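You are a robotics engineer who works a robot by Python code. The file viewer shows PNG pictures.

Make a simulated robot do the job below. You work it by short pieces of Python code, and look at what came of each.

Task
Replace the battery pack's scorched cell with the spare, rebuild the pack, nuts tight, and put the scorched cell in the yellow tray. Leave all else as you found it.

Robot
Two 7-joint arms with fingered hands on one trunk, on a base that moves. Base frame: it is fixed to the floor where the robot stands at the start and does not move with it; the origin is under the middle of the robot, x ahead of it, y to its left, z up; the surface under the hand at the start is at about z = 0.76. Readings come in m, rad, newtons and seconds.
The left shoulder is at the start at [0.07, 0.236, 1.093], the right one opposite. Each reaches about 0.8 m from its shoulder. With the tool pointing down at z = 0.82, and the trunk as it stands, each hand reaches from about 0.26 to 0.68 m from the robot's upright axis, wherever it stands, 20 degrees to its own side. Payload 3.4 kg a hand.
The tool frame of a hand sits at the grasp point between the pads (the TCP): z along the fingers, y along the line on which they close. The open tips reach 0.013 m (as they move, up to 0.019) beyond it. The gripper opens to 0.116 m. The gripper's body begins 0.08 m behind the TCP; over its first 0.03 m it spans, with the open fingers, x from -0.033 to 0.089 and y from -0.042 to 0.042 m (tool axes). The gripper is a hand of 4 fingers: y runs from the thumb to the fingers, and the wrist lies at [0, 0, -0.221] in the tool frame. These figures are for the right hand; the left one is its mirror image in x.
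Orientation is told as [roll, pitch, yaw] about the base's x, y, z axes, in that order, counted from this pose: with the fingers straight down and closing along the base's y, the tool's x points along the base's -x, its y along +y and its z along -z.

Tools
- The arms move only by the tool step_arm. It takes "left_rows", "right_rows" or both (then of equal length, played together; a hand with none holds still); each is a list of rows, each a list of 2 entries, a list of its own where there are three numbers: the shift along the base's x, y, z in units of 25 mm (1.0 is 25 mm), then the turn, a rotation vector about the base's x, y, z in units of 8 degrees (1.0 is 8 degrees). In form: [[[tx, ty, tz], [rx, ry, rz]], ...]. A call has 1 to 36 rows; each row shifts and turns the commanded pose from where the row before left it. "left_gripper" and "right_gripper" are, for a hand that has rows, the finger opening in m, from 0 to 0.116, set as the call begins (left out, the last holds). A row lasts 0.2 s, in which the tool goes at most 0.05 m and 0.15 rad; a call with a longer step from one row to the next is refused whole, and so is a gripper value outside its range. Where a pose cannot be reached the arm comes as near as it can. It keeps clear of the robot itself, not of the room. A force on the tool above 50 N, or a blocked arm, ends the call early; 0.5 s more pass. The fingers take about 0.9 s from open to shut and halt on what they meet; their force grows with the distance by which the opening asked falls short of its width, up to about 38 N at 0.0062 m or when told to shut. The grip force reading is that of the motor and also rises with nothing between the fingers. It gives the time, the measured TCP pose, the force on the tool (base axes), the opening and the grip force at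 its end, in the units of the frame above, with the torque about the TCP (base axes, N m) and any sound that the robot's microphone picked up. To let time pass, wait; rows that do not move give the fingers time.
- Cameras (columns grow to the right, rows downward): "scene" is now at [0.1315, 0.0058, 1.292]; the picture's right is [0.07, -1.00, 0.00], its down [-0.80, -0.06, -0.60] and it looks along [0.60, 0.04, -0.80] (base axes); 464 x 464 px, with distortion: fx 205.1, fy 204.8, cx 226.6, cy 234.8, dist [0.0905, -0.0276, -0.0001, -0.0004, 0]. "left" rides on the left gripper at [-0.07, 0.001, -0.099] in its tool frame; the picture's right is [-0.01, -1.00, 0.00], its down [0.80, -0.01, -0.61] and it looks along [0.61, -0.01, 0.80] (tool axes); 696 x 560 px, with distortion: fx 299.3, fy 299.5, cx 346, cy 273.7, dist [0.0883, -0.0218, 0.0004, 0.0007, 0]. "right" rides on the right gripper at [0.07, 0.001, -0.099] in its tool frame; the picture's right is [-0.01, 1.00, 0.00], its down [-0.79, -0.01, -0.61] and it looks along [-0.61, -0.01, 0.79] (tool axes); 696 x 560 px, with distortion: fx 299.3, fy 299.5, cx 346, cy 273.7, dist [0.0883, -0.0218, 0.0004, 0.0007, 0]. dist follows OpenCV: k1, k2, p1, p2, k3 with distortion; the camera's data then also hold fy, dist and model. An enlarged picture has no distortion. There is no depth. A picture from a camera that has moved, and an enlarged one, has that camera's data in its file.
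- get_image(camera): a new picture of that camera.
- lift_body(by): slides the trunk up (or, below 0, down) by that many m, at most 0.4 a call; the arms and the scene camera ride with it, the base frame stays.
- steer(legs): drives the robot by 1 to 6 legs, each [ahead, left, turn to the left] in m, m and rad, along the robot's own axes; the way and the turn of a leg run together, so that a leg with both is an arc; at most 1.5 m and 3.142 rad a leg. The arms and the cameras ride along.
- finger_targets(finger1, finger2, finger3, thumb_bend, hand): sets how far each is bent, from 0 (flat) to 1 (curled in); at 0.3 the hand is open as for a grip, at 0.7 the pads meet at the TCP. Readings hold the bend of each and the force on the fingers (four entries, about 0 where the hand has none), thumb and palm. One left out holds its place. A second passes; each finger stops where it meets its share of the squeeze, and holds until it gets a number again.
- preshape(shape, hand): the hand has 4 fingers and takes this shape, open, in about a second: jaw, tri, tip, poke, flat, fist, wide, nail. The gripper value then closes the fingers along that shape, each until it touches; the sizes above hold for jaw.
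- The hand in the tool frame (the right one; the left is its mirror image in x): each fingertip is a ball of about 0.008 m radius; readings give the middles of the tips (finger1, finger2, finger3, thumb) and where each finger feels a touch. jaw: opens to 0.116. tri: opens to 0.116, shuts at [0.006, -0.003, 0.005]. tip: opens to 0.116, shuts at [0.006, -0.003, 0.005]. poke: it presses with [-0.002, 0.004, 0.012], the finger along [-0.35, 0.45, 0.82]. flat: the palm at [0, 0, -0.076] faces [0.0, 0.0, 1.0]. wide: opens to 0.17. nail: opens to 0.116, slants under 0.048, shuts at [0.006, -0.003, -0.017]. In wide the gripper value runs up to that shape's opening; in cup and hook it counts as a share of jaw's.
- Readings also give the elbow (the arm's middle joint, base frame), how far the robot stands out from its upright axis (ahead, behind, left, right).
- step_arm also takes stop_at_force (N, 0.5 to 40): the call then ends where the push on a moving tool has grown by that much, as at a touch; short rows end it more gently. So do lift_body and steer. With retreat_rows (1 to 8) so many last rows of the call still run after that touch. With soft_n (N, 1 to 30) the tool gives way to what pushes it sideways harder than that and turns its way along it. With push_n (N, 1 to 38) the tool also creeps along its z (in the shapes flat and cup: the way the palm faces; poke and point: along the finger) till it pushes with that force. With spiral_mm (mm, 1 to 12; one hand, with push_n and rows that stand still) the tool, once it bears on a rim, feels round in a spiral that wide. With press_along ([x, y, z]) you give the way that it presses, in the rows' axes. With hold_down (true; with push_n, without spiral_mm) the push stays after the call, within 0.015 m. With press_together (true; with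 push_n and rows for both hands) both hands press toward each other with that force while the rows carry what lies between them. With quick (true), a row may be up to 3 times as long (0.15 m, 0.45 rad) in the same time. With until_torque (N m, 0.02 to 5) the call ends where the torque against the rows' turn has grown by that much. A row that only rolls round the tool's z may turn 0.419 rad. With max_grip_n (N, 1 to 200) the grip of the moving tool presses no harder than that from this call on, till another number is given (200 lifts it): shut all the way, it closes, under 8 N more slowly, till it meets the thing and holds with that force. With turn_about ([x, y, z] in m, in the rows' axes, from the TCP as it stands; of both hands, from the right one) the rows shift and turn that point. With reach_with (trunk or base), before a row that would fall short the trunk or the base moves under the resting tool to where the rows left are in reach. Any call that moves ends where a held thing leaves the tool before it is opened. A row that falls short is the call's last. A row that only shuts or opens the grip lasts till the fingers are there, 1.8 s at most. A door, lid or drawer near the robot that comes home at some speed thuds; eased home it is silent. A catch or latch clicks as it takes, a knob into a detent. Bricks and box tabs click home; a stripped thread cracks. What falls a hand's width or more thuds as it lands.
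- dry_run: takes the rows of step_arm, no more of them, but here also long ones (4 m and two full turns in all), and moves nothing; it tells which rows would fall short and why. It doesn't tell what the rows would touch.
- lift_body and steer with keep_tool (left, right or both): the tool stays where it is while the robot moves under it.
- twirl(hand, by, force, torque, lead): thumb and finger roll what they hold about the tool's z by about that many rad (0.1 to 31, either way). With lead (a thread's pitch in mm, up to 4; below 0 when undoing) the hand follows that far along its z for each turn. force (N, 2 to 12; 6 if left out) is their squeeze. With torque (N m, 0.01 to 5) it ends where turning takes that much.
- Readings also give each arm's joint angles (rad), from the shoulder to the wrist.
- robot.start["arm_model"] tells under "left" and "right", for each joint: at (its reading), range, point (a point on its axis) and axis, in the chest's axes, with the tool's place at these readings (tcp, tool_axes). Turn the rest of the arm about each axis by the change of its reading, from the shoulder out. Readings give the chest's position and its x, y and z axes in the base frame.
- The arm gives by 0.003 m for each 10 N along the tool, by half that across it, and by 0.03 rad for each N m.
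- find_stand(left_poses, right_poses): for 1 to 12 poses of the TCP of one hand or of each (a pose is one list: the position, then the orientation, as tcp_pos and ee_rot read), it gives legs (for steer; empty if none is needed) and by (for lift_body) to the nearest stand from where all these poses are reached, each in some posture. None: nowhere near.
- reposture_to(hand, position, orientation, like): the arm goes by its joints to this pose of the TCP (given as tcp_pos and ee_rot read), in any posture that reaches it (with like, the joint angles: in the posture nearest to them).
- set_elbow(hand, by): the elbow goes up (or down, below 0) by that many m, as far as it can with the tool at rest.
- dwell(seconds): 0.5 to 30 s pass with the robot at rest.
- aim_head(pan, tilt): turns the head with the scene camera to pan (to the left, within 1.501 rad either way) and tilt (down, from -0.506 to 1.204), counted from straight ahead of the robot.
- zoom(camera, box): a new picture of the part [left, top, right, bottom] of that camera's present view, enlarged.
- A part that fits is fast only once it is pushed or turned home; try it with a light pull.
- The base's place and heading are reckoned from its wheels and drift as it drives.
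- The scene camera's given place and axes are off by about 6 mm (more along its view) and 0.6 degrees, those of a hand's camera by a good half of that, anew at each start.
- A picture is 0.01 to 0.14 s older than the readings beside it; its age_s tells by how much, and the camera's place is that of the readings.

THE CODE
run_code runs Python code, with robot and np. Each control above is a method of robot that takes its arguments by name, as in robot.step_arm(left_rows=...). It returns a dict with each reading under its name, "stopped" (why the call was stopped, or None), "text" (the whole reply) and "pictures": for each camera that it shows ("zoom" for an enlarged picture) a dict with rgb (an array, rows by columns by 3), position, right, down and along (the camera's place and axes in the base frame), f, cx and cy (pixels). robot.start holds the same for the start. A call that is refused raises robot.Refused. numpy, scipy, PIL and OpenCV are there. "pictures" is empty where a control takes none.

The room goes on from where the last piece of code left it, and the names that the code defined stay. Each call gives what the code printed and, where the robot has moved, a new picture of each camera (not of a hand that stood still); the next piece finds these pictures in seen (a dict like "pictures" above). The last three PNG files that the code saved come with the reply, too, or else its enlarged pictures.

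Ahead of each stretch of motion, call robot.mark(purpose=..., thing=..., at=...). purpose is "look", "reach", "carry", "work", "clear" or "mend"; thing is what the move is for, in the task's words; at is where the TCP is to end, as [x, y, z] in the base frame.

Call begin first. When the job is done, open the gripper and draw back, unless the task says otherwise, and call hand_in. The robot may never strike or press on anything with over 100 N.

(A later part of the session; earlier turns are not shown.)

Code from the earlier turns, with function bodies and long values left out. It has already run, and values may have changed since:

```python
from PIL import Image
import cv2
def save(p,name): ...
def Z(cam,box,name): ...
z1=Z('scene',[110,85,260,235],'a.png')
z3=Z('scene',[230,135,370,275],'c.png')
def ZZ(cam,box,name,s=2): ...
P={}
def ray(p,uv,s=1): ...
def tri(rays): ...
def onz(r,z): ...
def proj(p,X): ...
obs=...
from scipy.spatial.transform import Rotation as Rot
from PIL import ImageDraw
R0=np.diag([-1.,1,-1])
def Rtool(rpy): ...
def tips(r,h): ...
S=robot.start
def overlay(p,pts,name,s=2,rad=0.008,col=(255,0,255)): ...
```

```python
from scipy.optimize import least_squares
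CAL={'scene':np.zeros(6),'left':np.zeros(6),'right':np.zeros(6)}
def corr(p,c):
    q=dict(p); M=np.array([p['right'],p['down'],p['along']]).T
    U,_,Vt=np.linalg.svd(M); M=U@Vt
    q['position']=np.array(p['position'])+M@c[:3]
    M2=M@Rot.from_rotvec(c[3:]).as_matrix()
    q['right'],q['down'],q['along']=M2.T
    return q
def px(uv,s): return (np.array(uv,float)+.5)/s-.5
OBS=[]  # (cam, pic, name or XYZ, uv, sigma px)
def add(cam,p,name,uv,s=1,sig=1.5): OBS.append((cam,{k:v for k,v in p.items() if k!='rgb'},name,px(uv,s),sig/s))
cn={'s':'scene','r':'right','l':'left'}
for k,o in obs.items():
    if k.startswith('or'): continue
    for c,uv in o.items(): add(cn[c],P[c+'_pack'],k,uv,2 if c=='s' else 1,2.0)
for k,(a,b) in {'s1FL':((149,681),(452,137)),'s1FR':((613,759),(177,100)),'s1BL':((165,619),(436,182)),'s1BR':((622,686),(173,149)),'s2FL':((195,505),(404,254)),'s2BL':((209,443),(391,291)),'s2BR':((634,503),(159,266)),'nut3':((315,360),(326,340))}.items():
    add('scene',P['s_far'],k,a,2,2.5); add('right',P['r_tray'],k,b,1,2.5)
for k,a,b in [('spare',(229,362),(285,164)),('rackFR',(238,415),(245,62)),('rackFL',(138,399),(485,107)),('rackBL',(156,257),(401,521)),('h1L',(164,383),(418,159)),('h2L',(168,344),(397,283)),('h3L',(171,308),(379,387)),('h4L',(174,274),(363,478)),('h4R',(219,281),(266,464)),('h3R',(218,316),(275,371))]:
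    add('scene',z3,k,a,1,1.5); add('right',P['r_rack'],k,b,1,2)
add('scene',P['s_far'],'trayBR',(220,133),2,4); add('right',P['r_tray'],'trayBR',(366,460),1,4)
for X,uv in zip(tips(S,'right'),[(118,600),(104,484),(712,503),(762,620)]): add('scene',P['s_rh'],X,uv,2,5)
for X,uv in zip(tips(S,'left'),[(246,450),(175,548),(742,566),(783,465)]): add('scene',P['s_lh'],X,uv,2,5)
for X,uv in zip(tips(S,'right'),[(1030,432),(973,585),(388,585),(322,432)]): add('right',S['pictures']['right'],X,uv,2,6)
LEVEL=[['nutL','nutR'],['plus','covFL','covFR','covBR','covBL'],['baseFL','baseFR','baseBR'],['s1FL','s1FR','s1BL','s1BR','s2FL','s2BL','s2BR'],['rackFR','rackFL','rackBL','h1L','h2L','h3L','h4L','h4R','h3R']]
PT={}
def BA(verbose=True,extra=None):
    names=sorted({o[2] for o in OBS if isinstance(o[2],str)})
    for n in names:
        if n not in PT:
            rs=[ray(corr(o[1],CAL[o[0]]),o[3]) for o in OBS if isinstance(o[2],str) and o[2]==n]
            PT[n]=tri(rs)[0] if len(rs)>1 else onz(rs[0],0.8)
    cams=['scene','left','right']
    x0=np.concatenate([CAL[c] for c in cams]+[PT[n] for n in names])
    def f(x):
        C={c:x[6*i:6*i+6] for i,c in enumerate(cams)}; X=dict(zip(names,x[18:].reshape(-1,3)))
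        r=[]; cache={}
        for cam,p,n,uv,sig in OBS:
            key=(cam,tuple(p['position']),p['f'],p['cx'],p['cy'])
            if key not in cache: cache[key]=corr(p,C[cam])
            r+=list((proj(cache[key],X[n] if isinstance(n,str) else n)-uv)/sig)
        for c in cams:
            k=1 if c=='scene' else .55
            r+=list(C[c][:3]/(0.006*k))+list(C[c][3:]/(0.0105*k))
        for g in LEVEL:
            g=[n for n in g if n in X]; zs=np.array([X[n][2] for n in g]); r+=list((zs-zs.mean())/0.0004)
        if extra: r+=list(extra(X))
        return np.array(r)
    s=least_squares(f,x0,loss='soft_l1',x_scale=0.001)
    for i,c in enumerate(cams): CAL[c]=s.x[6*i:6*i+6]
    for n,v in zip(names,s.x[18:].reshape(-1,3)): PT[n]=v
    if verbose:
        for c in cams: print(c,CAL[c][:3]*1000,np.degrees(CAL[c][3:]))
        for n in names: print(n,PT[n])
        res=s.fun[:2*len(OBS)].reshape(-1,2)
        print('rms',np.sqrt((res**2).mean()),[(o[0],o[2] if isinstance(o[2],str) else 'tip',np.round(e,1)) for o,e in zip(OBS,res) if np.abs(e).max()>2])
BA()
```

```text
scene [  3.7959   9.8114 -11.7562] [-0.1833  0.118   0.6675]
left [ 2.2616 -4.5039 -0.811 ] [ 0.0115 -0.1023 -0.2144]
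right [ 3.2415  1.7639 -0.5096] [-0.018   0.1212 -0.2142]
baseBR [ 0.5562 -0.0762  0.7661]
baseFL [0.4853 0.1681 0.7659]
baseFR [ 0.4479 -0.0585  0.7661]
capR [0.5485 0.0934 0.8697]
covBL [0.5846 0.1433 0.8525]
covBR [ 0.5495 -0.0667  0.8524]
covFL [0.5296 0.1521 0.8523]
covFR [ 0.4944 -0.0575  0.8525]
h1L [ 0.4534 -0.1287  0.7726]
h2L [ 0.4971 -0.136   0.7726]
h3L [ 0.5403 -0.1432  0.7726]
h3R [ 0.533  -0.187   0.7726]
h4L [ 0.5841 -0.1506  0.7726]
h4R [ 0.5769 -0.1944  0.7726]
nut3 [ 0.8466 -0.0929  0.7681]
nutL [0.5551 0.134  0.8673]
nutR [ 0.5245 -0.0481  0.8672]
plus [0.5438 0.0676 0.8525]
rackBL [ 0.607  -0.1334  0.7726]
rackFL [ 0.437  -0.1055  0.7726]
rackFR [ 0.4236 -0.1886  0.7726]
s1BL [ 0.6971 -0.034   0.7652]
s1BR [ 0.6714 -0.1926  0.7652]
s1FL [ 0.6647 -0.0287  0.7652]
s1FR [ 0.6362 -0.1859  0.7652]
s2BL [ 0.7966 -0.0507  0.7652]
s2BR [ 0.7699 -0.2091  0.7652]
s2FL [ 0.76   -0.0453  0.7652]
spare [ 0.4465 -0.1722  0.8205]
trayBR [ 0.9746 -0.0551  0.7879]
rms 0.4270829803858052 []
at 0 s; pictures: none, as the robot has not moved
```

```python
def C(cam,p): return corr(p,CAL[cam])
zt=0.754
print('sheet BR',onz(ray(C('right',P['r_pack']),(249,360)),zt))
print('sheet BL',onz(ray(C('scene',P['s_lh']),(473,666),2),zt))
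print('sheet foot back',onz(ray(C('right',P['r_tray']),(416,291)),zt),onz(ray(C('scene',P['s_far']),(157,444),2),zt))
a=onz(ray(C('right',P['r_pack']),(249,360)),zt); b=onz(ray(C('scene',P['s_lh']),(473,666),2),zt)
e=(b-a)/np.linalg.norm(b-a)
o,d=ray(C('scene',z1),(427,81)); t=((a-o)@e)/(d@e); print('top right',o+t*d, e)
o,d=ray(C('scene',z1),(20,41)); t=((b-o)@e)/(d@e); print('top left',o+t*d)
print('table FL corner',onz(ray(C('left',S['pictures']['left']),(121,119)),zt), onz(ray(C('left',S['pictures']['left']),(690,217)),zt))
for uv in [(366,458),(490,471),(394,398),(520,408)]: print('tray rim',onz(ray(C('right',P['r_tray']),uv),0.788))
for uv in [(392,360),(521,372)]: print('tray foot',onz(ray(C('right',P['r_tray']),uv),zt))
sp=C('scene',P['s_pack'])
for n,(a_,b_,z) in {'nutL':((79,160),(176,152),0.8673),'nutR':((775,268),(875,266),0.8673),'capR':((239,172),(316,168),0.869),'capB':((626,232),(705,234),0.869)}.items():
    A=onz(ray(sp,a_,2),z);B=onz(ray(sp,b_,2),z);print(n,(A+B)/2,np.linalg.norm(A-B))
ctr=(PT['nutL']+PT['nutR'])/2; u=PT['nutL']-PT['nutR']; u[2]=0; u/=np.linalg.norm(u); w=np.array([u[1],-u[0],0]); print(ctr,u,w,np.degrees(np.arctan2(u[0],u[1])))
def onplane(r,X0,n):
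    o,d=r; return o+d*((X0-o)@n)/(d@n)
def loc(X): return np.array([(X-ctr)@u,(X-ctr)@w,X[2]])
for n,uv in {'cov top':(859,397),'cov bot':(857,409),'or top':(853,440),'or bot':(849,467),'or topL':(63,316),'or botL':(66,336),'rim top':(708,398),'rim L':(197,322)}.items():
    print(n,[loc(onplane(ray(sp,uv,2),ctr-w*k,w)) for k in (0.028,0.030)])
print(loc(tri([ray(sp,(853,440),2),ray(C('right',P['r_pack']),(216,221))])[0]),loc(tri([ray(sp,(63,316),2),ray(C('right',P['r_pack']),(608,291)),ray(C('left',P['l_pack']),(166,288))])[0]))
for k in ['covFL','covFR','covBL','covBR','baseFL','baseFR','baseBR','capR']: print(k,loc(PT[k]))
ZZ('scene',[192,196,232,236],'a.png'); ZZ('scene',[220,198,260,238],'b.png')
```

```text
sheet BR [0.6187 0.0053 0.754 ]
sheet BL [0.6929 0.4235 0.754 ]
sheet foot back [ 0.8099 -0.0297  0.754 ] [ 0.8092 -0.0314  0.754 ]
top right [ 0.7882 -0.0248  1.0107] [0.1747 0.9846 0.    ]
top left [0.8441 0.3967 1.0176]
table FL corner [0.5048 0.4768 0.754 ] [ 0.4051 -0.1391  0.754 ]
tray rim [ 0.9724 -0.0554  0.788 ]
tray rim [0.9929 0.0485 0.788 ]
tray rim [ 0.8891 -0.0418  0.788 ]
tray rim [0.9023 0.0542 0.788 ]
tray foot [ 0.8902 -0.0382  0.754 ]
tray foot [0.906  0.0653 0.754 ]
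nutL [0.5545 0.1335 0.8673] 0.025280021818363464
nutR [ 0.5244 -0.048   0.8673] 0.025141537095026825
capR [0.5497 0.0932 0.869 ] 0.019934033088418717
capB [ 0.5324 -0.0077  0.869 ] 0.01998509367975627
[0.5398 0.0429 0.8673] [0.1653 0.9862 0.    ] [ 0.9862 -0.1653  0.    ] 9.516061658033063
cov top [array([-0.1063, -0.028 ,  0.8526]), array([-0.1063, -0.03  ,  0.855 ])]
cov bot [array([-0.1063, -0.028 ,  0.848 ]), array([-0.1063, -0.03  ,  0.8503])]
or top [array([-0.1066, -0.028 ,  0.8358]), array([-0.1067, -0.03  ,  0.8382])]
or bot [array([-0.1068, -0.028 ,  0.8248]), array([-0.1068, -0.03  ,  0.8273])]
or topL [array([ 0.106 , -0.028 ,  0.8314]), array([ 0.1048, -0.03  ,  0.8338])]
or botL [array([ 0.1065, -0.028 ,  0.8232]), array([ 0.1054, -0.03  ,  0.8257])]
rim top [array([-0.0689, -0.028 ,  0.8426]), array([-0.0691, -0.03  ,  0.8449])]
rim L [array([ 0.0675, -0.028 ,  0.8383]), array([ 0.0666, -0.03  ,  0.8407])]
[-0.1085 -0.0303  0.8363] [ 0.1057 -0.0281  0.8309]
covFL [ 0.106  -0.0281  0.8523]
covFR [-0.1065 -0.0282  0.8525]
covBL [0.1064 0.0276 0.8525]
covBR [-0.1065  0.0277  0.8524]
baseFL [ 0.1144 -0.0744  0.7659]
baseFR [-0.1152 -0.0738  0.7661]
baseBR [-0.1148  0.0358  0.7661]
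capR [0.0512 0.0002 0.8697]
at 0 s; pictures: a.png, b.png
```

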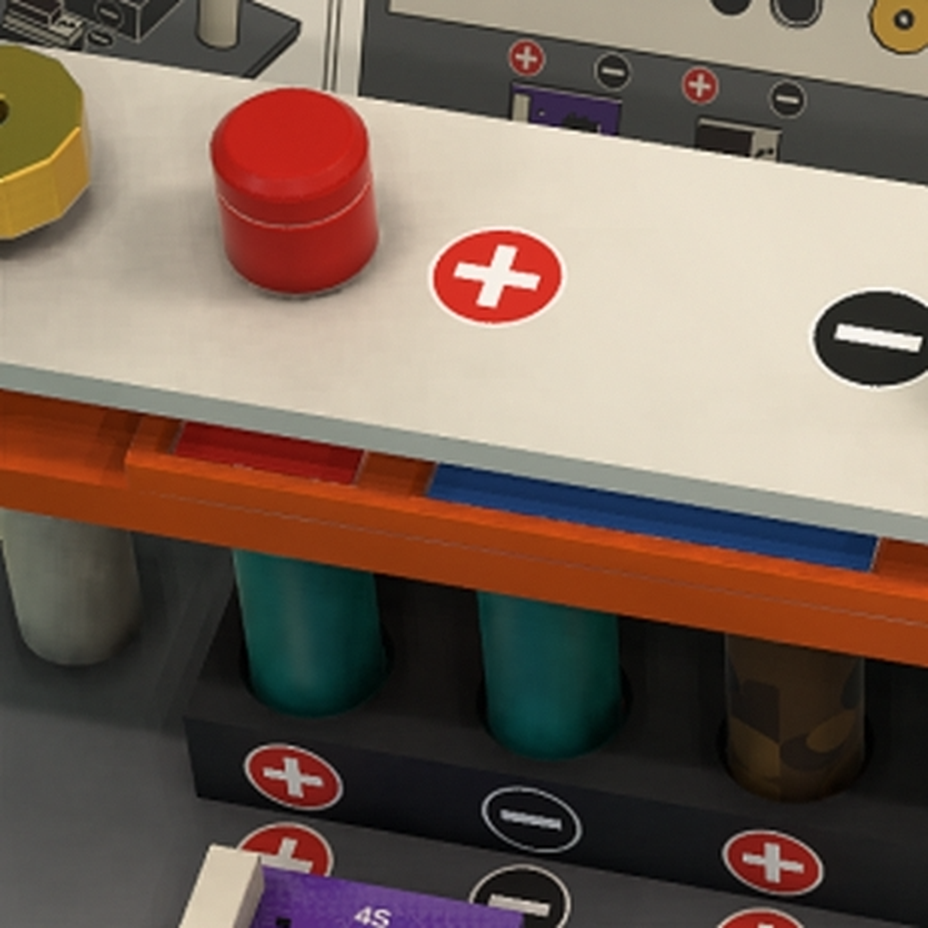

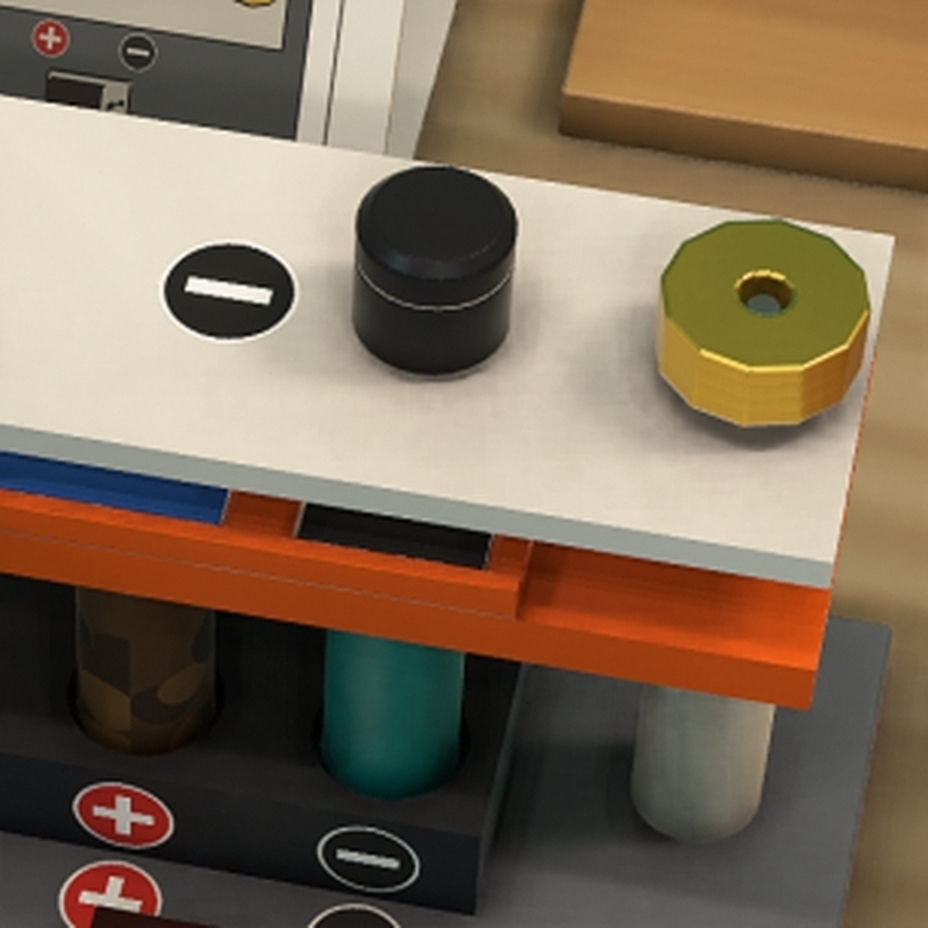

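```python
LAST=[S]
def st(): return LAST[0]
def keep(r):
    if 'right_tcp_pos' in r or 'left_tcp_pos' in r:
        d=dict(LAST[0]); d.update(r); LAST[0]=d
    return r
def show(r,hs=('left','right'),full=False):
    print('t',r.get('clock'),'stopped',r.get('stopped'))
    for h in hs:
        if h+'_tcp_pos' not in r: continue
        print(h,'pos',r[h+'_tcp_pos'],'rot',r[h+'_ee_rot'],'F',r[h+'_wrist_force'],'M',r[h+'_moment'],'open',r[h+'_opening'],'grip',r[h+'_grasp_force'],'ff',r.get(h+'_finger forces'))
        if full: print('   tips',r[h+'_fingertips'],'q',r[h+'_joint angles'],'elbow',r[h+'_elbow'],'bend',r[h+'_bend'])
    known=set(S.keys())
    for k,v in r.items():
        if k not in known: print('  *',k,v)
def rows_for(p0,R0_,wps,n,ease=True):
    # smooth path through waypoints [(pos,R)], n rows
    ps=[np.array(p0,float)]+[np.array(a,float) for a,_ in wps]; Rs=[R0_]+[b for _,b in wps]
    L=[0]
    for i in range(1,len(ps)):
        L.append(L[-1]+max(np.linalg.norm(ps[i]-ps[i-1])/0.05,Rot.from_matrix(Rs[i]@Rs[i-1].T).magnitude()/0.15,1e-6))
    L=np.array(L); t=np.linspace(0,1,n+1)
    s=(0.5*t+0.5*(3*t*t-2*t**3)) if ease else t
    s=s*L[-1]
    from scipy.spatial.transform import Slerp
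    from scipy.interpolate import PchipInterpolator
    pp=PchipInterpolator(L,np.array(ps))(s) if len(ps)>2 else np.array([np.interp(s,L,np.array(ps)[:,k]) for k in range(3)]).T
    RR=Slerp(L,Rot.from_matrix(Rs))(np.clip(s,0,L[-1]))
    return [[list((pp[i+1]-pp[i])/0.025),list((RR[i+1]*RR[i].inv()).as_rotvec()/np.radians(8))] for i in range(n)],L[-1]
def pose(h): return np.array(st()[h+'_tcp_pos']),Rtool(st()[h+'_ee_rot'])
def plan(left=None,right=None,n=None,ease=True):
    T={h:v for h,v in (('left',left),('right',right)) if v is not None}
    if n is None:
        n=max(2,int(np.ceil(max(rows_for(*pose(h),v,2)[1] for h,v in T.items())*1.45)))
    return {h+'_rows':rows_for(*pose(h),v,n,ease)[0] for h,v in T.items()}
def move(left=None,right=None,n=None,ease=True,**kw):
    return keep(robot.step_arm(**plan(left,right,n,ease),**kw))
def dry(left=None,right=None,n=None):
    print(robot.dry_run(**plan(left,right,n))['text'])
def RY(deg,roll=0,pitch=0): return Rtool(np.radians([roll,pitch,deg]))
YAW=90-9.52
robot.mark(purpose='reach',thing='nuts of the battery pack',at=[0.5245,-0.048,0.866])
r=keep(robot.preshape(shape='tip',hand='right')); show(r,['right'],True)
r=keep(robot.preshape(shape='tip',hand='left')); show(r,['left'],True)
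print(r['text'])
dry(left=[(PT['nutL']+[0,0,0.05],RY(YAW)),(PT['nutL'],RY(YAW))],right=[(PT['nutR']+[0,0,0.05],RY(YAW)),(PT['nutR'],RY(YAW))])
```

```text
t 0.9 stopped None
right pos [0.4682, -0.1459, 1.0094] rot [0.0, 0.001, 0.0] F [-0.3, 0.1, 0.2] M [0.02, 0.03, 0.04] open 0.1158 grip 0.1 ff [0.0, 0.1, 0.1, 0.1, 0.0, 0.1]
   tips [[0.0184, 0.0658, 0.0049], [-0.0199, 0.0665, 0.005], [-0.0193, -0.0661, 0.0055], [0.0192, -0.0659, 0.0053]] q [1.555, 0.616, -1.121, 1.684, -1.532, 2.011, 2.644] elbow [0.3072, -0.3731, 1.1024] bend [0.3, 0.3, 0.3, 0.3]
t 1.8 stopped None
left pos [0.4988, 0.2578, 0.9927] rot [0.001, 0.002, 0.0] F [0.1, -0.8, -0.1] M [0.01, -0.03, 0.01] open 0.116 grip 0.0 ff [0.1, 0.0, 0.1, 0.0, 0.0, 0.1]
   tips [[-0.0186, 0.0659, 0.0049], [0.0185, 0.0662, 0.0046], [0.0192, -0.0659, 0.0053], [-0.0183, -0.066, 0.0052]] q [1.47, 0.829, -1.054, 1.595, -1.635, 2.012, -0.838] elbow [0.2744, 0.4226, 1.0853] bend [0.3, 0.3, 0.3, 0.3]
clock: 1.8
left_tcp_pos: [0.4988, 0.2578, 0.9927]
left_ee_rot: [0.001, 0.002, 0.0]
left_wrist_force: [0.1, -0.8, -0.1]
left_moment: [0.01, -0.03, 0.01]
left_opening: 0.116
left_grasp_force: 0.0
left_shape: tip
left_bend: [0.3, 0.3, 0.3, 0.3]
left_finger forces: [0.1, 0.0, 0.1, 0.0, 0.0, 0.1]
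left_fingertips: [[-0.0186, 0.0659, 0.0049], [0.0185, 0.0662, 0.0046], [0.0192, -0.0659, 0.0053], [-0.0183, -0.066, 0.0052]]
left_joint angles: [1.47, 0.829, -1.054, 1.595, -1.635, 2.012, -0.838]
left_elbow: [0.2744, 0.4226, 1.0853]
right_tcp_pos: [0.4682, -0.1459, 1.0094]
right_ee_rot: [0.001, 0.001, 0.0]
right_wrist_force: [-0.7, -0.5, 0.3]
right_moment: [0.04, 0.03, 0.01]
right_opening: 0.1158
right_grasp_force: 0.0
right_shape: tip
right_bend: [0.3, 0.3, 0.3, 0.3]
right_finger forces: [0.0, 0.0, 0.0, 0.1, 0.0, 0.1]
right_fingertips: [[0.0184, 0.0658, 0.0049], [-0.0199, 0.0665, 0.005], [-0.0193, -0.0661, 0.0055], [0.0192, -0.0659, 0.0053]]
right_joint angles: [1.555, 0.616, -1.121, 1.684, -1.532, 2.011, 2.644]
right_elbow: [0.3072, -0.3731, 1.1024]
trunk travel left (down, up): [-0.6, 0.34]
robot x, y, heading: [0.0006, -0.0, -0.0]
stands out: [0.596, 0.263, 0.497, 0.447]
chest position: [0.003, 0.0009, 1.0933]
chest axes: [[1.0, 0.0, -0.0031], [0.0, 1.0, -0.0004], [0.0031, 0.0004, 1.0]]
head pan, tilt: [0.068, 0.925]
every row is in reach
left fingertips at the last pose, as now bent (base frame): [[0.493, 0.164, 0.862], [0.487, 0.126, 0.862], [0.617, 0.104, 0.862], [0.623, 0.142, 0.862]]
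right fingertips at the last pose, as now bent (base frame): [[0.454, -0.056, 0.864], [0.46, -0.019, 0.864], [0.591, -0.041, 0.864], [0.584, -0.078, 0.864]]
at 2 s; pictures: scene
```

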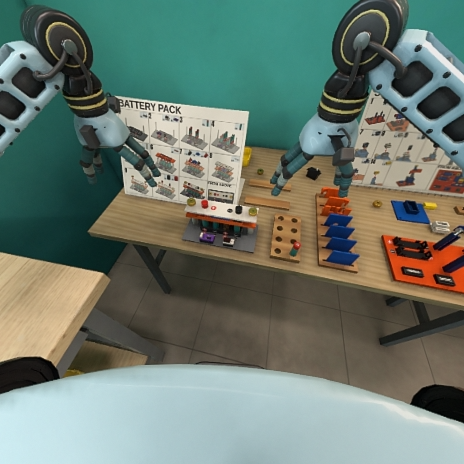

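```python
r=move(left=[(PT['nutL']+[0,0,0.045],RY(YAW))],right=[(PT['nutR']+[0,0,0.045],RY(YAW))],left_gripper=0.04,right_gripper=0.04)
show(r,full=True); A1=r
```

```text
t 6.3 stopped None
left pos [0.5541, 0.1346, 0.9116] rot [-0.002, -0.005, 1.406] F [0.6, 1.0, 0.2] M [0.01, -0.01, -0.03] open 0.0395 grip 0.0 ff [0.0, 0.0, 0.0, 0.0, 0.0, 0.0]
   tips [[-0.0194, 0.028, 0.0046], [0.0192, 0.0281, 0.0047], [0.019, -0.0282, 0.0052], [-0.0191, -0.0288, 0.0041]] q [1.569, 0.476, -1.428, 1.311, -1.618, 1.707, 0.665] elbow [0.3258, 0.336, 1.0971] bend [0.56, 0.56, 0.56, 0.56]
right pos [0.5226, -0.0485, 0.9158] rot [0.001, -0.002, 1.407] F [0.0, 0.3, 0.2] M [0.0, 0.01, 0.01] open 0.0395 grip 0.1 ff [0.1, 0.1, 0.0, 0.1, 0.0, 0.0]
   tips [[0.0188, 0.0275, 0.0043], [-0.0192, 0.0285, 0.0053], [-0.0186, -0.0276, 0.0055], [0.0191, -0.0279, 0.0046]] q [1.607, 0.314, -1.48, 1.344, -1.562, 1.676, 1.196] elbow [0.3389, -0.2925, 1.1062] bend [0.56, 0.56, 0.56, 0.56]
  * left joints allow a turn about the tool's z of [3.665, -2.269]
  * right joints allow a turn about the tool's z of [1.745, -4.189]
at 6 s; pictures: scene, right, left
```

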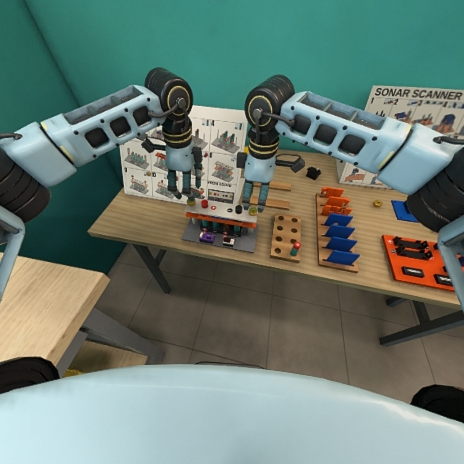

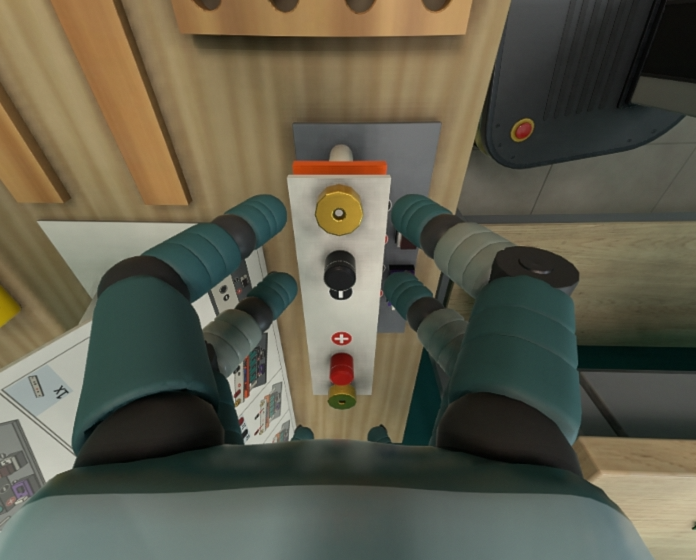

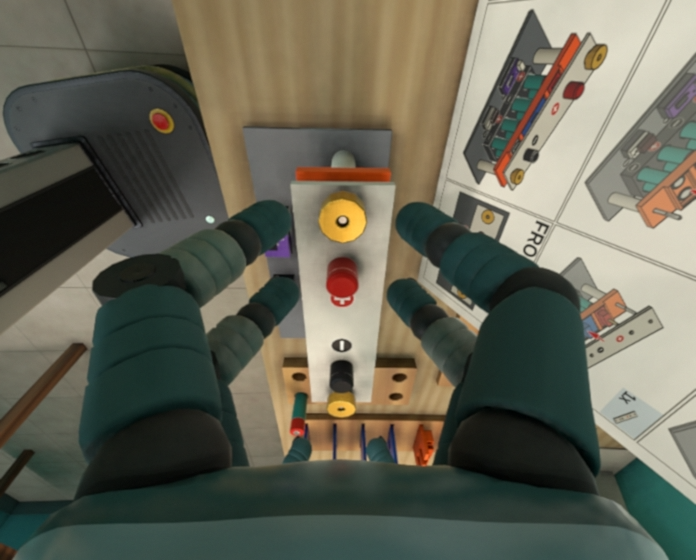

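```python
print(A1['left_shape'],A1['right_shape'])
P['r1a']=ZZ('right',[270,110,450,255],'a.png',2)
P['l1a']=ZZ('left',[235,115,415,260],'b.png',2)
P['s1']=ZZ('scene',[160,140,280,260],'c.png',2)
```

```text
tip tip
at 6 s; pictures: a.png, b.png, c.png
```

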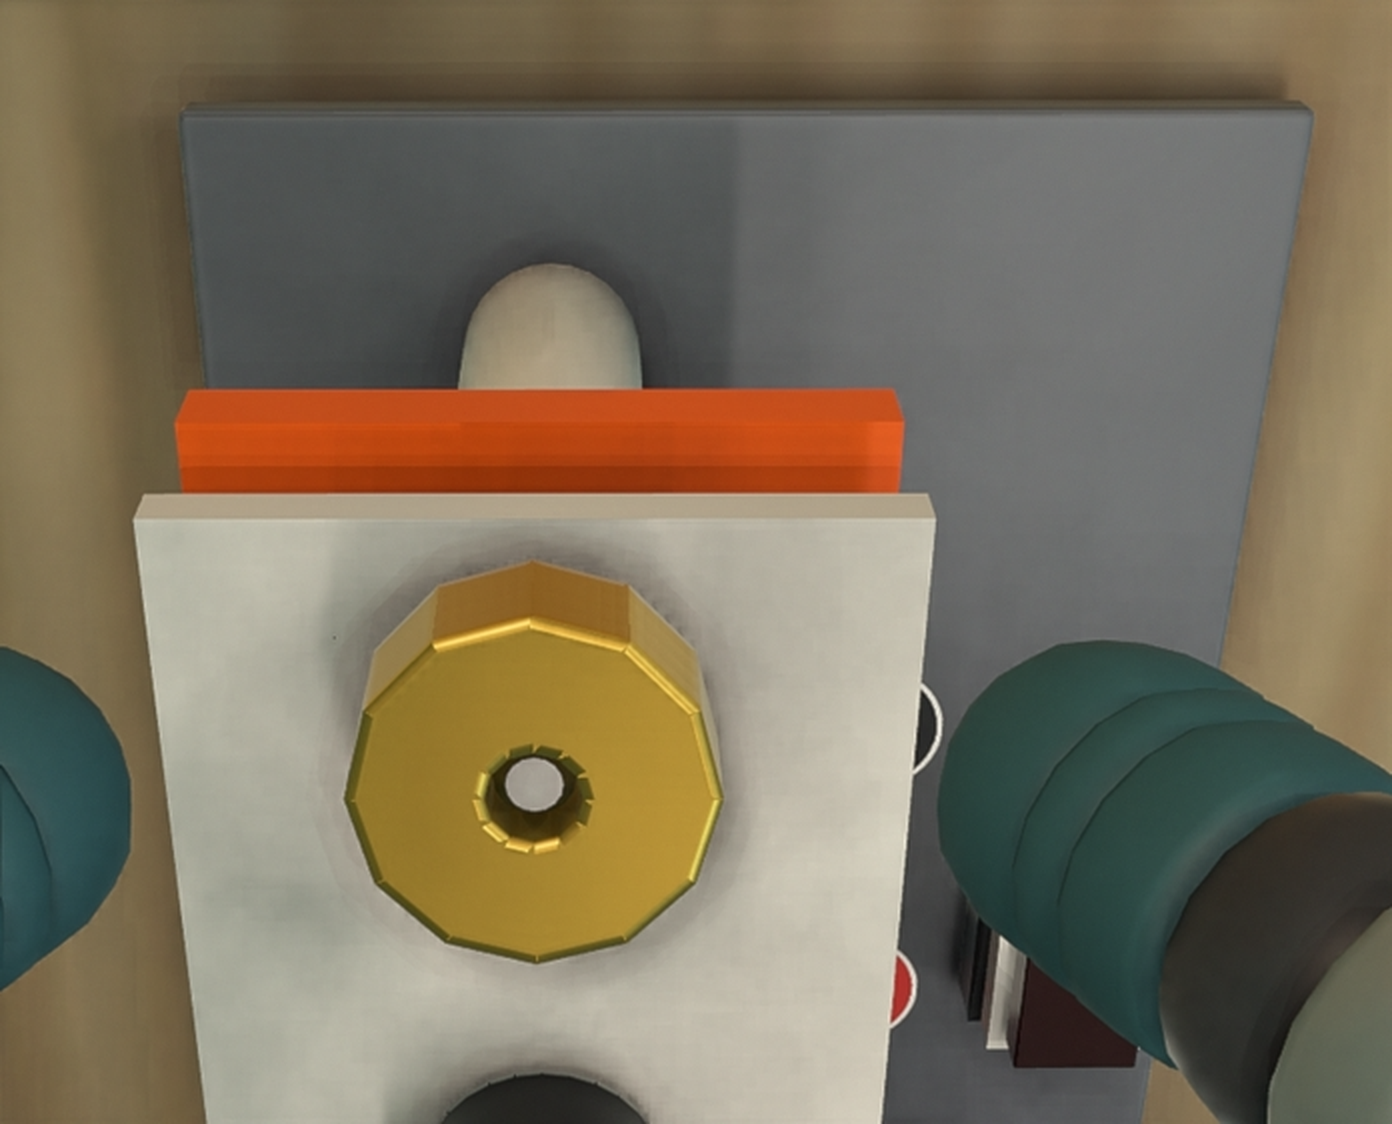

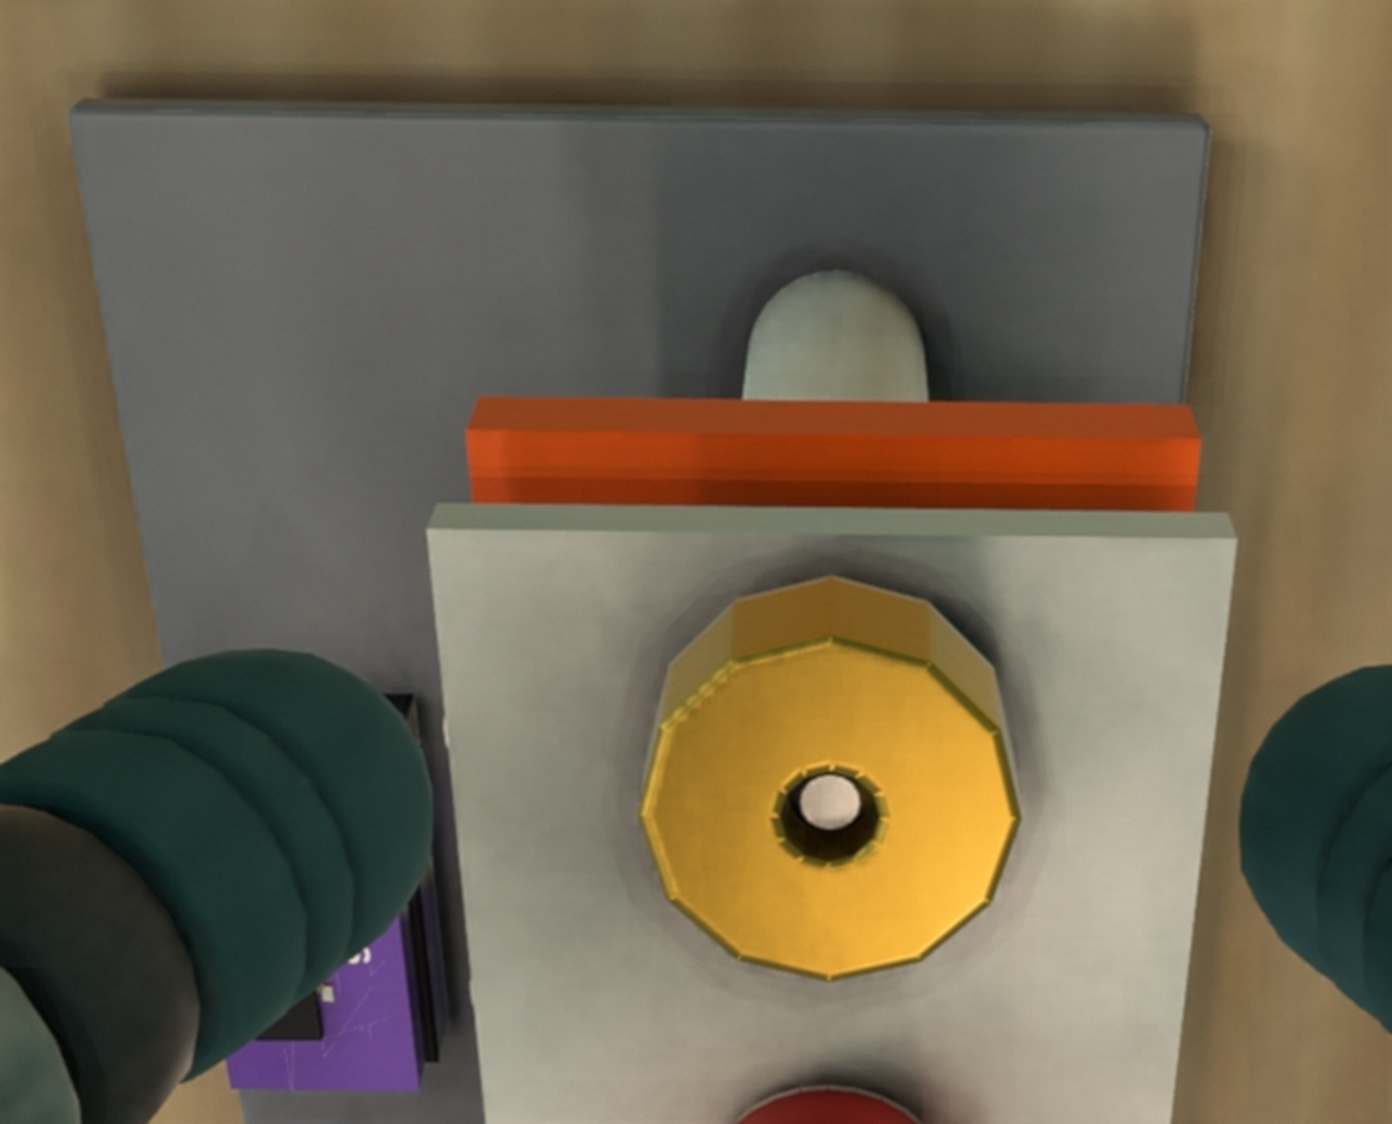

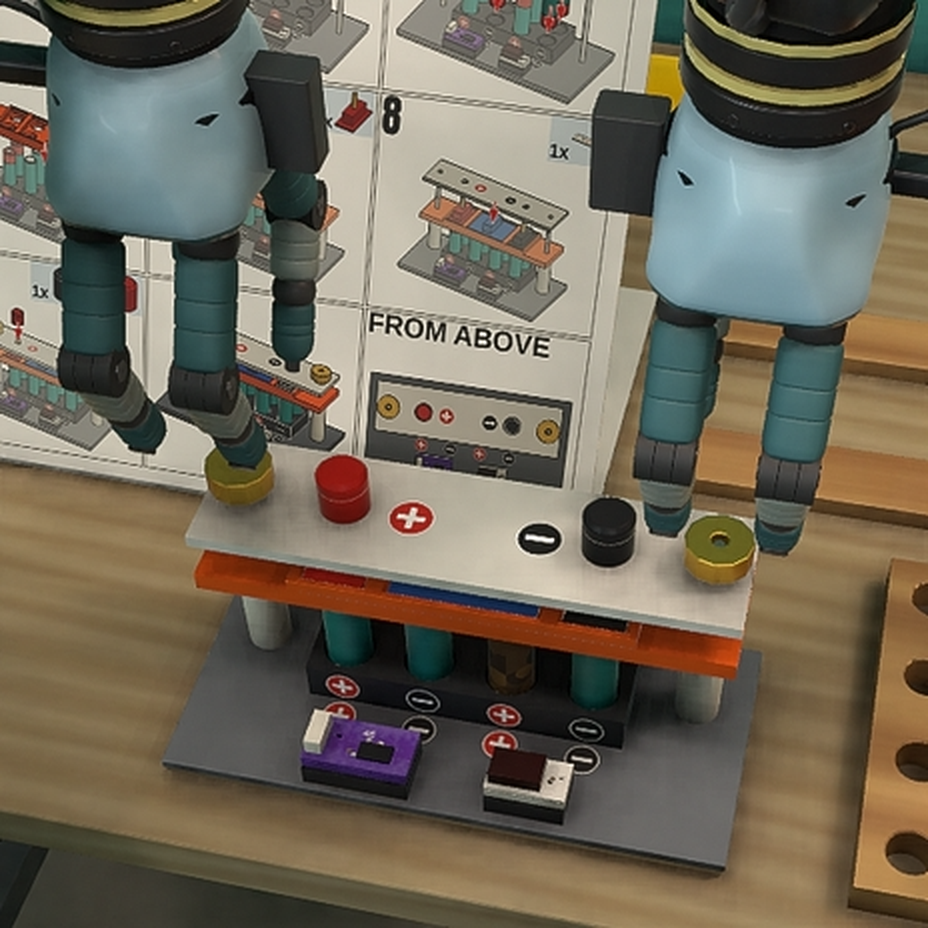

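```python
P['r1b']=ZZ('right',[252,280,432,425],'a.png',2)
P['l1b']=ZZ('left',[252,285,432,430],'b.png',2)
```

```text
at 6 s; pictures: a.png, b.png
```

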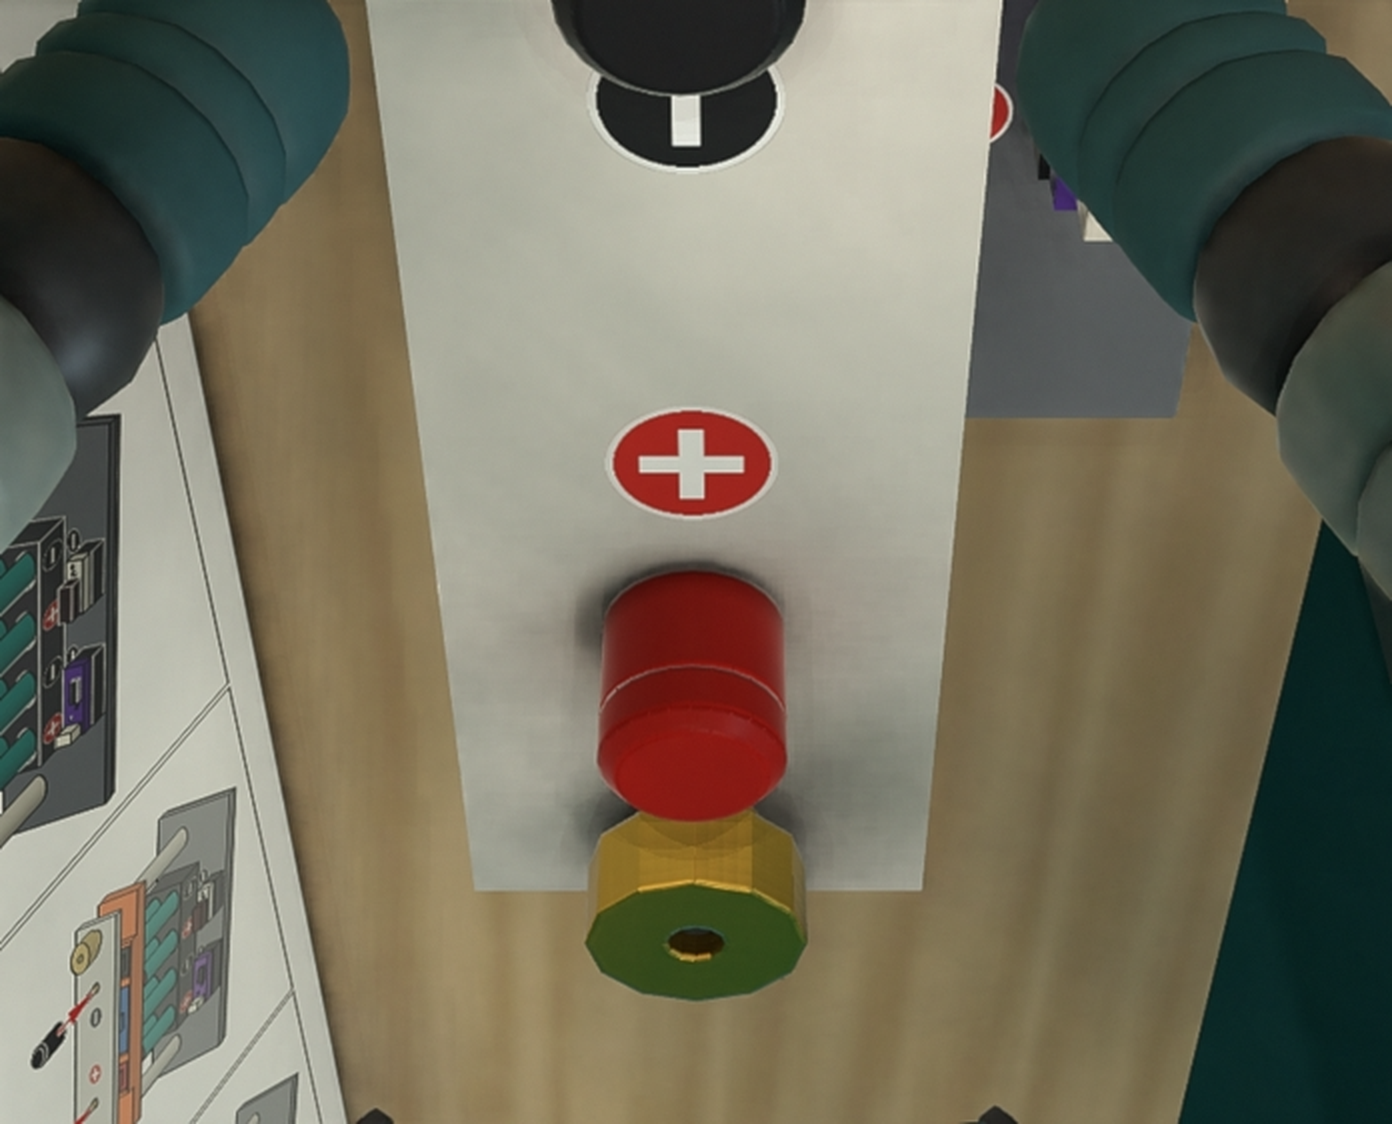

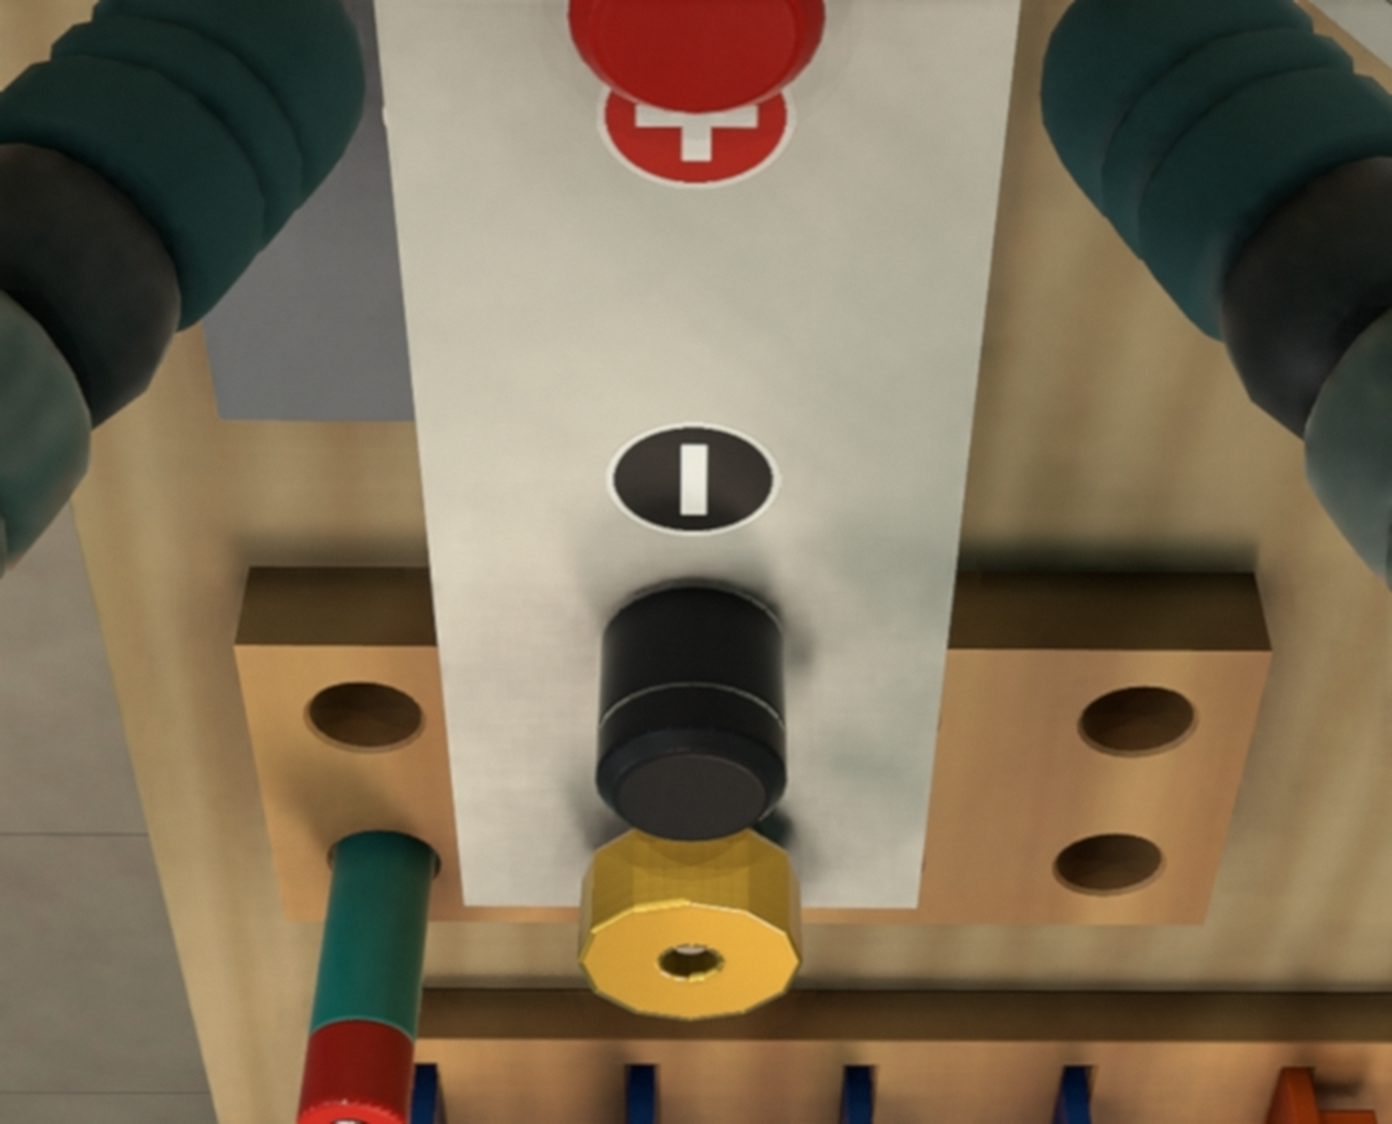

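```python
for n,uv in {'covBR':(134,519),'covFR':(936,518),'nutR':(534,798),'baseBR':(181,114),'baseFR':(1313,113),'orBR':(176,423),'orFR':(904,422),'orBRb':(188,391),'orFRb':(894,389)}.items(): add('right',P['r1a'],n,uv,2,3)
for n,uv in {'covFL':(427,528),'covBL':(1238,539),'nutL':(830,817),'baseFL':(70,111),'baseBL':(1211,127),'orFL':(467,430),'orBL':(1201,438),'orFLb':(478,397),'orBLb':(1190,404)}.items(): add('left',P['l1a'],n,uv,2,3)
for n,uv in {'plus':(691,464),'minus':(686,101),'covBL':(475,891),'covFL':(922,890),'nutL':(696,943),'baseFL':(1175,417)}.items(): add('right',P['r1b'],n,uv,2,3)
for n,uv in {'plus':(696,116),'minus':(694,480),'covFR':(465,906),'covBR':(917,908),'nutR':(690,962),'baseFR':(219,419),'rackFL':(235,645),'rackBL':(1271,651),'h1L':(365,717),'h4L':(1137,722),'h4R':(1108,865)}.items(): add('left',P['l1b'],n,uv,2,3)
add('scene',P['s_pack'],'minus',(563,266),2,2)
add('scene',P['s_pack'],'orFL',(63,316),2,3); add('scene',P['s_pack'],'orFLb',(66,336),2,3); add('scene',P['s_pack'],'orFRb',(849,467),2,3)
LEVEL[1].append('minus'); LEVEL[2].append('baseBL'); LEVEL+= [['orBR','orFR','orFL','orBL'],['orBRb','orFRb','orFLb','orBLb']]
for k in ['orBR','orFR','orBRb','orFRb']: PT[k]=PT['cov'+k[2:4]]-[0,0,0.025]
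for k in ['orBL','orFL','orBLb','orFLb']: PT[k]=PT['cov'+k[2:4]]-[0,0,0.025]
PT['baseBL']=PT['baseFL']+w*0.11
BA()
```

```text
scene [ -0.2502   8.0832 -13.6399] [-0.4222  0.4582  0.9267]
left [ 1.5658 -2.1507 -1.1935] [ 0.2533 -0.2367  0.2525]
right [ 1.9264  0.4357 -2.5753] [0.1503 0.1917 0.1869]
baseBL [0.5925 0.1495 0.7684]
baseBR [ 0.5523 -0.0767  0.7684]
baseFL [0.4841 0.1686 0.7682]
baseFR [ 0.4443 -0.0578  0.7686]
capR [0.5464 0.0931 0.8712]
covBL [0.5832 0.1425 0.8541]
covBR [ 0.5466 -0.0666  0.8542]
covFL [0.528  0.1522 0.8539]
covFR [ 0.4912 -0.0569  0.8543]
h1L [ 0.4499 -0.1284  0.7749]
h2L [ 0.4934 -0.136   0.7749]
h3L [ 0.5362 -0.1433  0.7749]
h3R [ 0.5286 -0.1869  0.7749]
h4L [ 0.58   -0.151   0.7749]
h4R [ 0.5724 -0.1945  0.7749]
minus [0.5329 0.0183 0.8543]
nut3 [ 0.8408 -0.0949  0.7701]
nutL [0.5532 0.1335 0.869 ]
nutR [ 0.5214 -0.0478  0.8691]
orBL [0.5833 0.1424 0.8328]
orBLb [0.5833 0.1428 0.826 ]
orBR [ 0.5466 -0.0664  0.8328]
orBRb [ 0.5465 -0.0668  0.826 ]
orFL [0.5279 0.152  0.8328]
orFLb [0.5279 0.1523 0.8259]
orFR [ 0.491  -0.0566  0.8328]
orFRb [ 0.4911 -0.0572  0.8261]
plus [0.5415 0.0674 0.8543]
rackBL [ 0.6031 -0.1343  0.775 ]
rackFL [ 0.4338 -0.1052  0.7748]
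rackFR [ 0.4199 -0.188   0.7749]
s1BL [ 0.6931 -0.0352  0.7671]
s1BR [ 0.6665 -0.1933  0.7671]
s1FL [ 0.6608 -0.0297  0.7671]
s1FR [ 0.6316 -0.1864  0.7671]
s2BL [ 0.7916 -0.0525  0.7671]
s2BR [ 0.7642 -0.2103  0.7671]
s2FL [ 0.7554 -0.0469  0.767 ]
spare [ 0.4431 -0.172   0.8221]
trayBR [ 0.9679 -0.0581  0.7897]
rms 0.5849518837679875 [('right', 'nutR', array([2. , 0.8])), ('right', 'covFR', array([2.2, 1.3])), ('scene', 'baseFL', array([-1.2, -2.1])), ('right', 'tip', array([2.5, 1.7]))]
at 6 s; pictures: none, as the robot has not moved
```

```python
ctr=(PT['nutL']+PT['nutR'])/2; u=PT['nutL']-PT['nutR']; u[2]=0; u/=np.linalg.norm(u); w=np.array([u[1],-u[0],0]); YAW=90-np.degrees(np.arctan2(u[0],u[1])); print(YAW)
robot.mark(purpose='look',thing='clearance of the fingers from the terminal caps',at=list(pose('right')[0]))
try:
    r=keep(robot.twirl(hand='right',by=-0.3)); show(r,['right'],True); print(r['text'])
except robot.Refused as e: print('refused',e)
```

```text
80.04442377161803
t 10.1 stopped the jaws are shut, and hold nothing
right pos [0.5224, -0.0487, 0.9158] rot [0.001, -0.002, 1.407] F [0.1, 1.2, -0.4] M [0.02, 0.0, 0.02] open 0.0 grip 9.2 ff [0.1, 0.1, 0.0, 0.0, 0.0, 0.0]
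   tips [[0.0186, 0.006, 0.0054], [-0.0188, 0.0054, 0.0043], [-0.0189, -0.006, 0.0045], [0.0191, -0.0043, 0.0038]] q [1.607, 0.316, -1.48, 1.344, -1.562, 1.676, 1.196] elbow [0.3389, -0.2925, 1.1062] bend [0.71, 0.71, 0.71, 0.7]
  * left_mean force [-0.19, -0.12, -0.03]
  * right_mean force [0.13, -0.09, 0.17]
  * fingers rolled 0.0
  * strokes 0
clock: 10.1
left_tcp_pos: [0.5541, 0.1346, 0.9115]
left_ee_rot: [-0.002, -0.005, 1.406]
left_wrist_force: [-1.1, 0.0, -0.6]
left_mean force: [-0.19, -0.12, -0.03]
left_moment: [-0.02, -0.02, 0.01]
left_opening: 0.0395
left_grasp_force: 0.0
left_shape: tip
left_bend: [0.56, 0.56, 0.56, 0.56]
left_finger forces: [0.0, 0.0, 0.0, 0.0, 0.0, 0.0]
left_fingertips: [[-0.0194, 0.028, 0.0046], [0.0192, 0.0281, 0.0047], [0.019, -0.0282, 0.0052], [-0.0191, -0.0288, 0.0041]]
left_joint angles: [1.569, 0.476, -1.428, 1.311, -1.618, 1.707, 0.665]
left_elbow: [0.3258, 0.336, 1.0971]
right_tcp_pos: [0.5224, -0.0487, 0.9158]
right_ee_rot: [0.001, -0.002, 1.407]
right_wrist_force: [0.1, 1.2, -0.4]
right_mean force: [0.13, -0.09, 0.17]
right_moment: [0.02, 0.0, 0.02]
right_opening: 0.0
right_grasp_force: 9.2
right_shape: tip
right_bend: [0.71, 0.71, 0.71, 0.7]
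right_finger forces: [0.1, 0.1, 0.0, 0.0, 0.0, 0.0]
right_fingertips: [[0.0186, 0.006, 0.0054], [-0.0188, 0.0054, 0.0043], [-0.0189, -0.006, 0.0045], [0.0191, -0.0043, 0.0038]]
right_joint angles: [1.607, 0.316, -1.48, 1.344, -1.562, 1.676, 1.196]
right_elbow: [0.3389, -0.2925, 1.1062]
trunk travel left (down, up): [-0.6, 0.34]
robot x, y, heading: [0.0006, -0.0, -0.0]
stands out: [0.621, 0.263, 0.406, 0.36]
chest position: [0.0046, 0.0008, 1.0916]
chest axes: [[1.0, 0.0, -0.0036], [0.0, 1.0, -0.0003], [0.0036, 0.0003, 1.0]]
head pan, tilt: [0.068, 0.925]
fingers rolled: 0.0
strokes: 0
stopped: the jaws are shut, and hold nothing
at 10 s; pictures: scene, right
```

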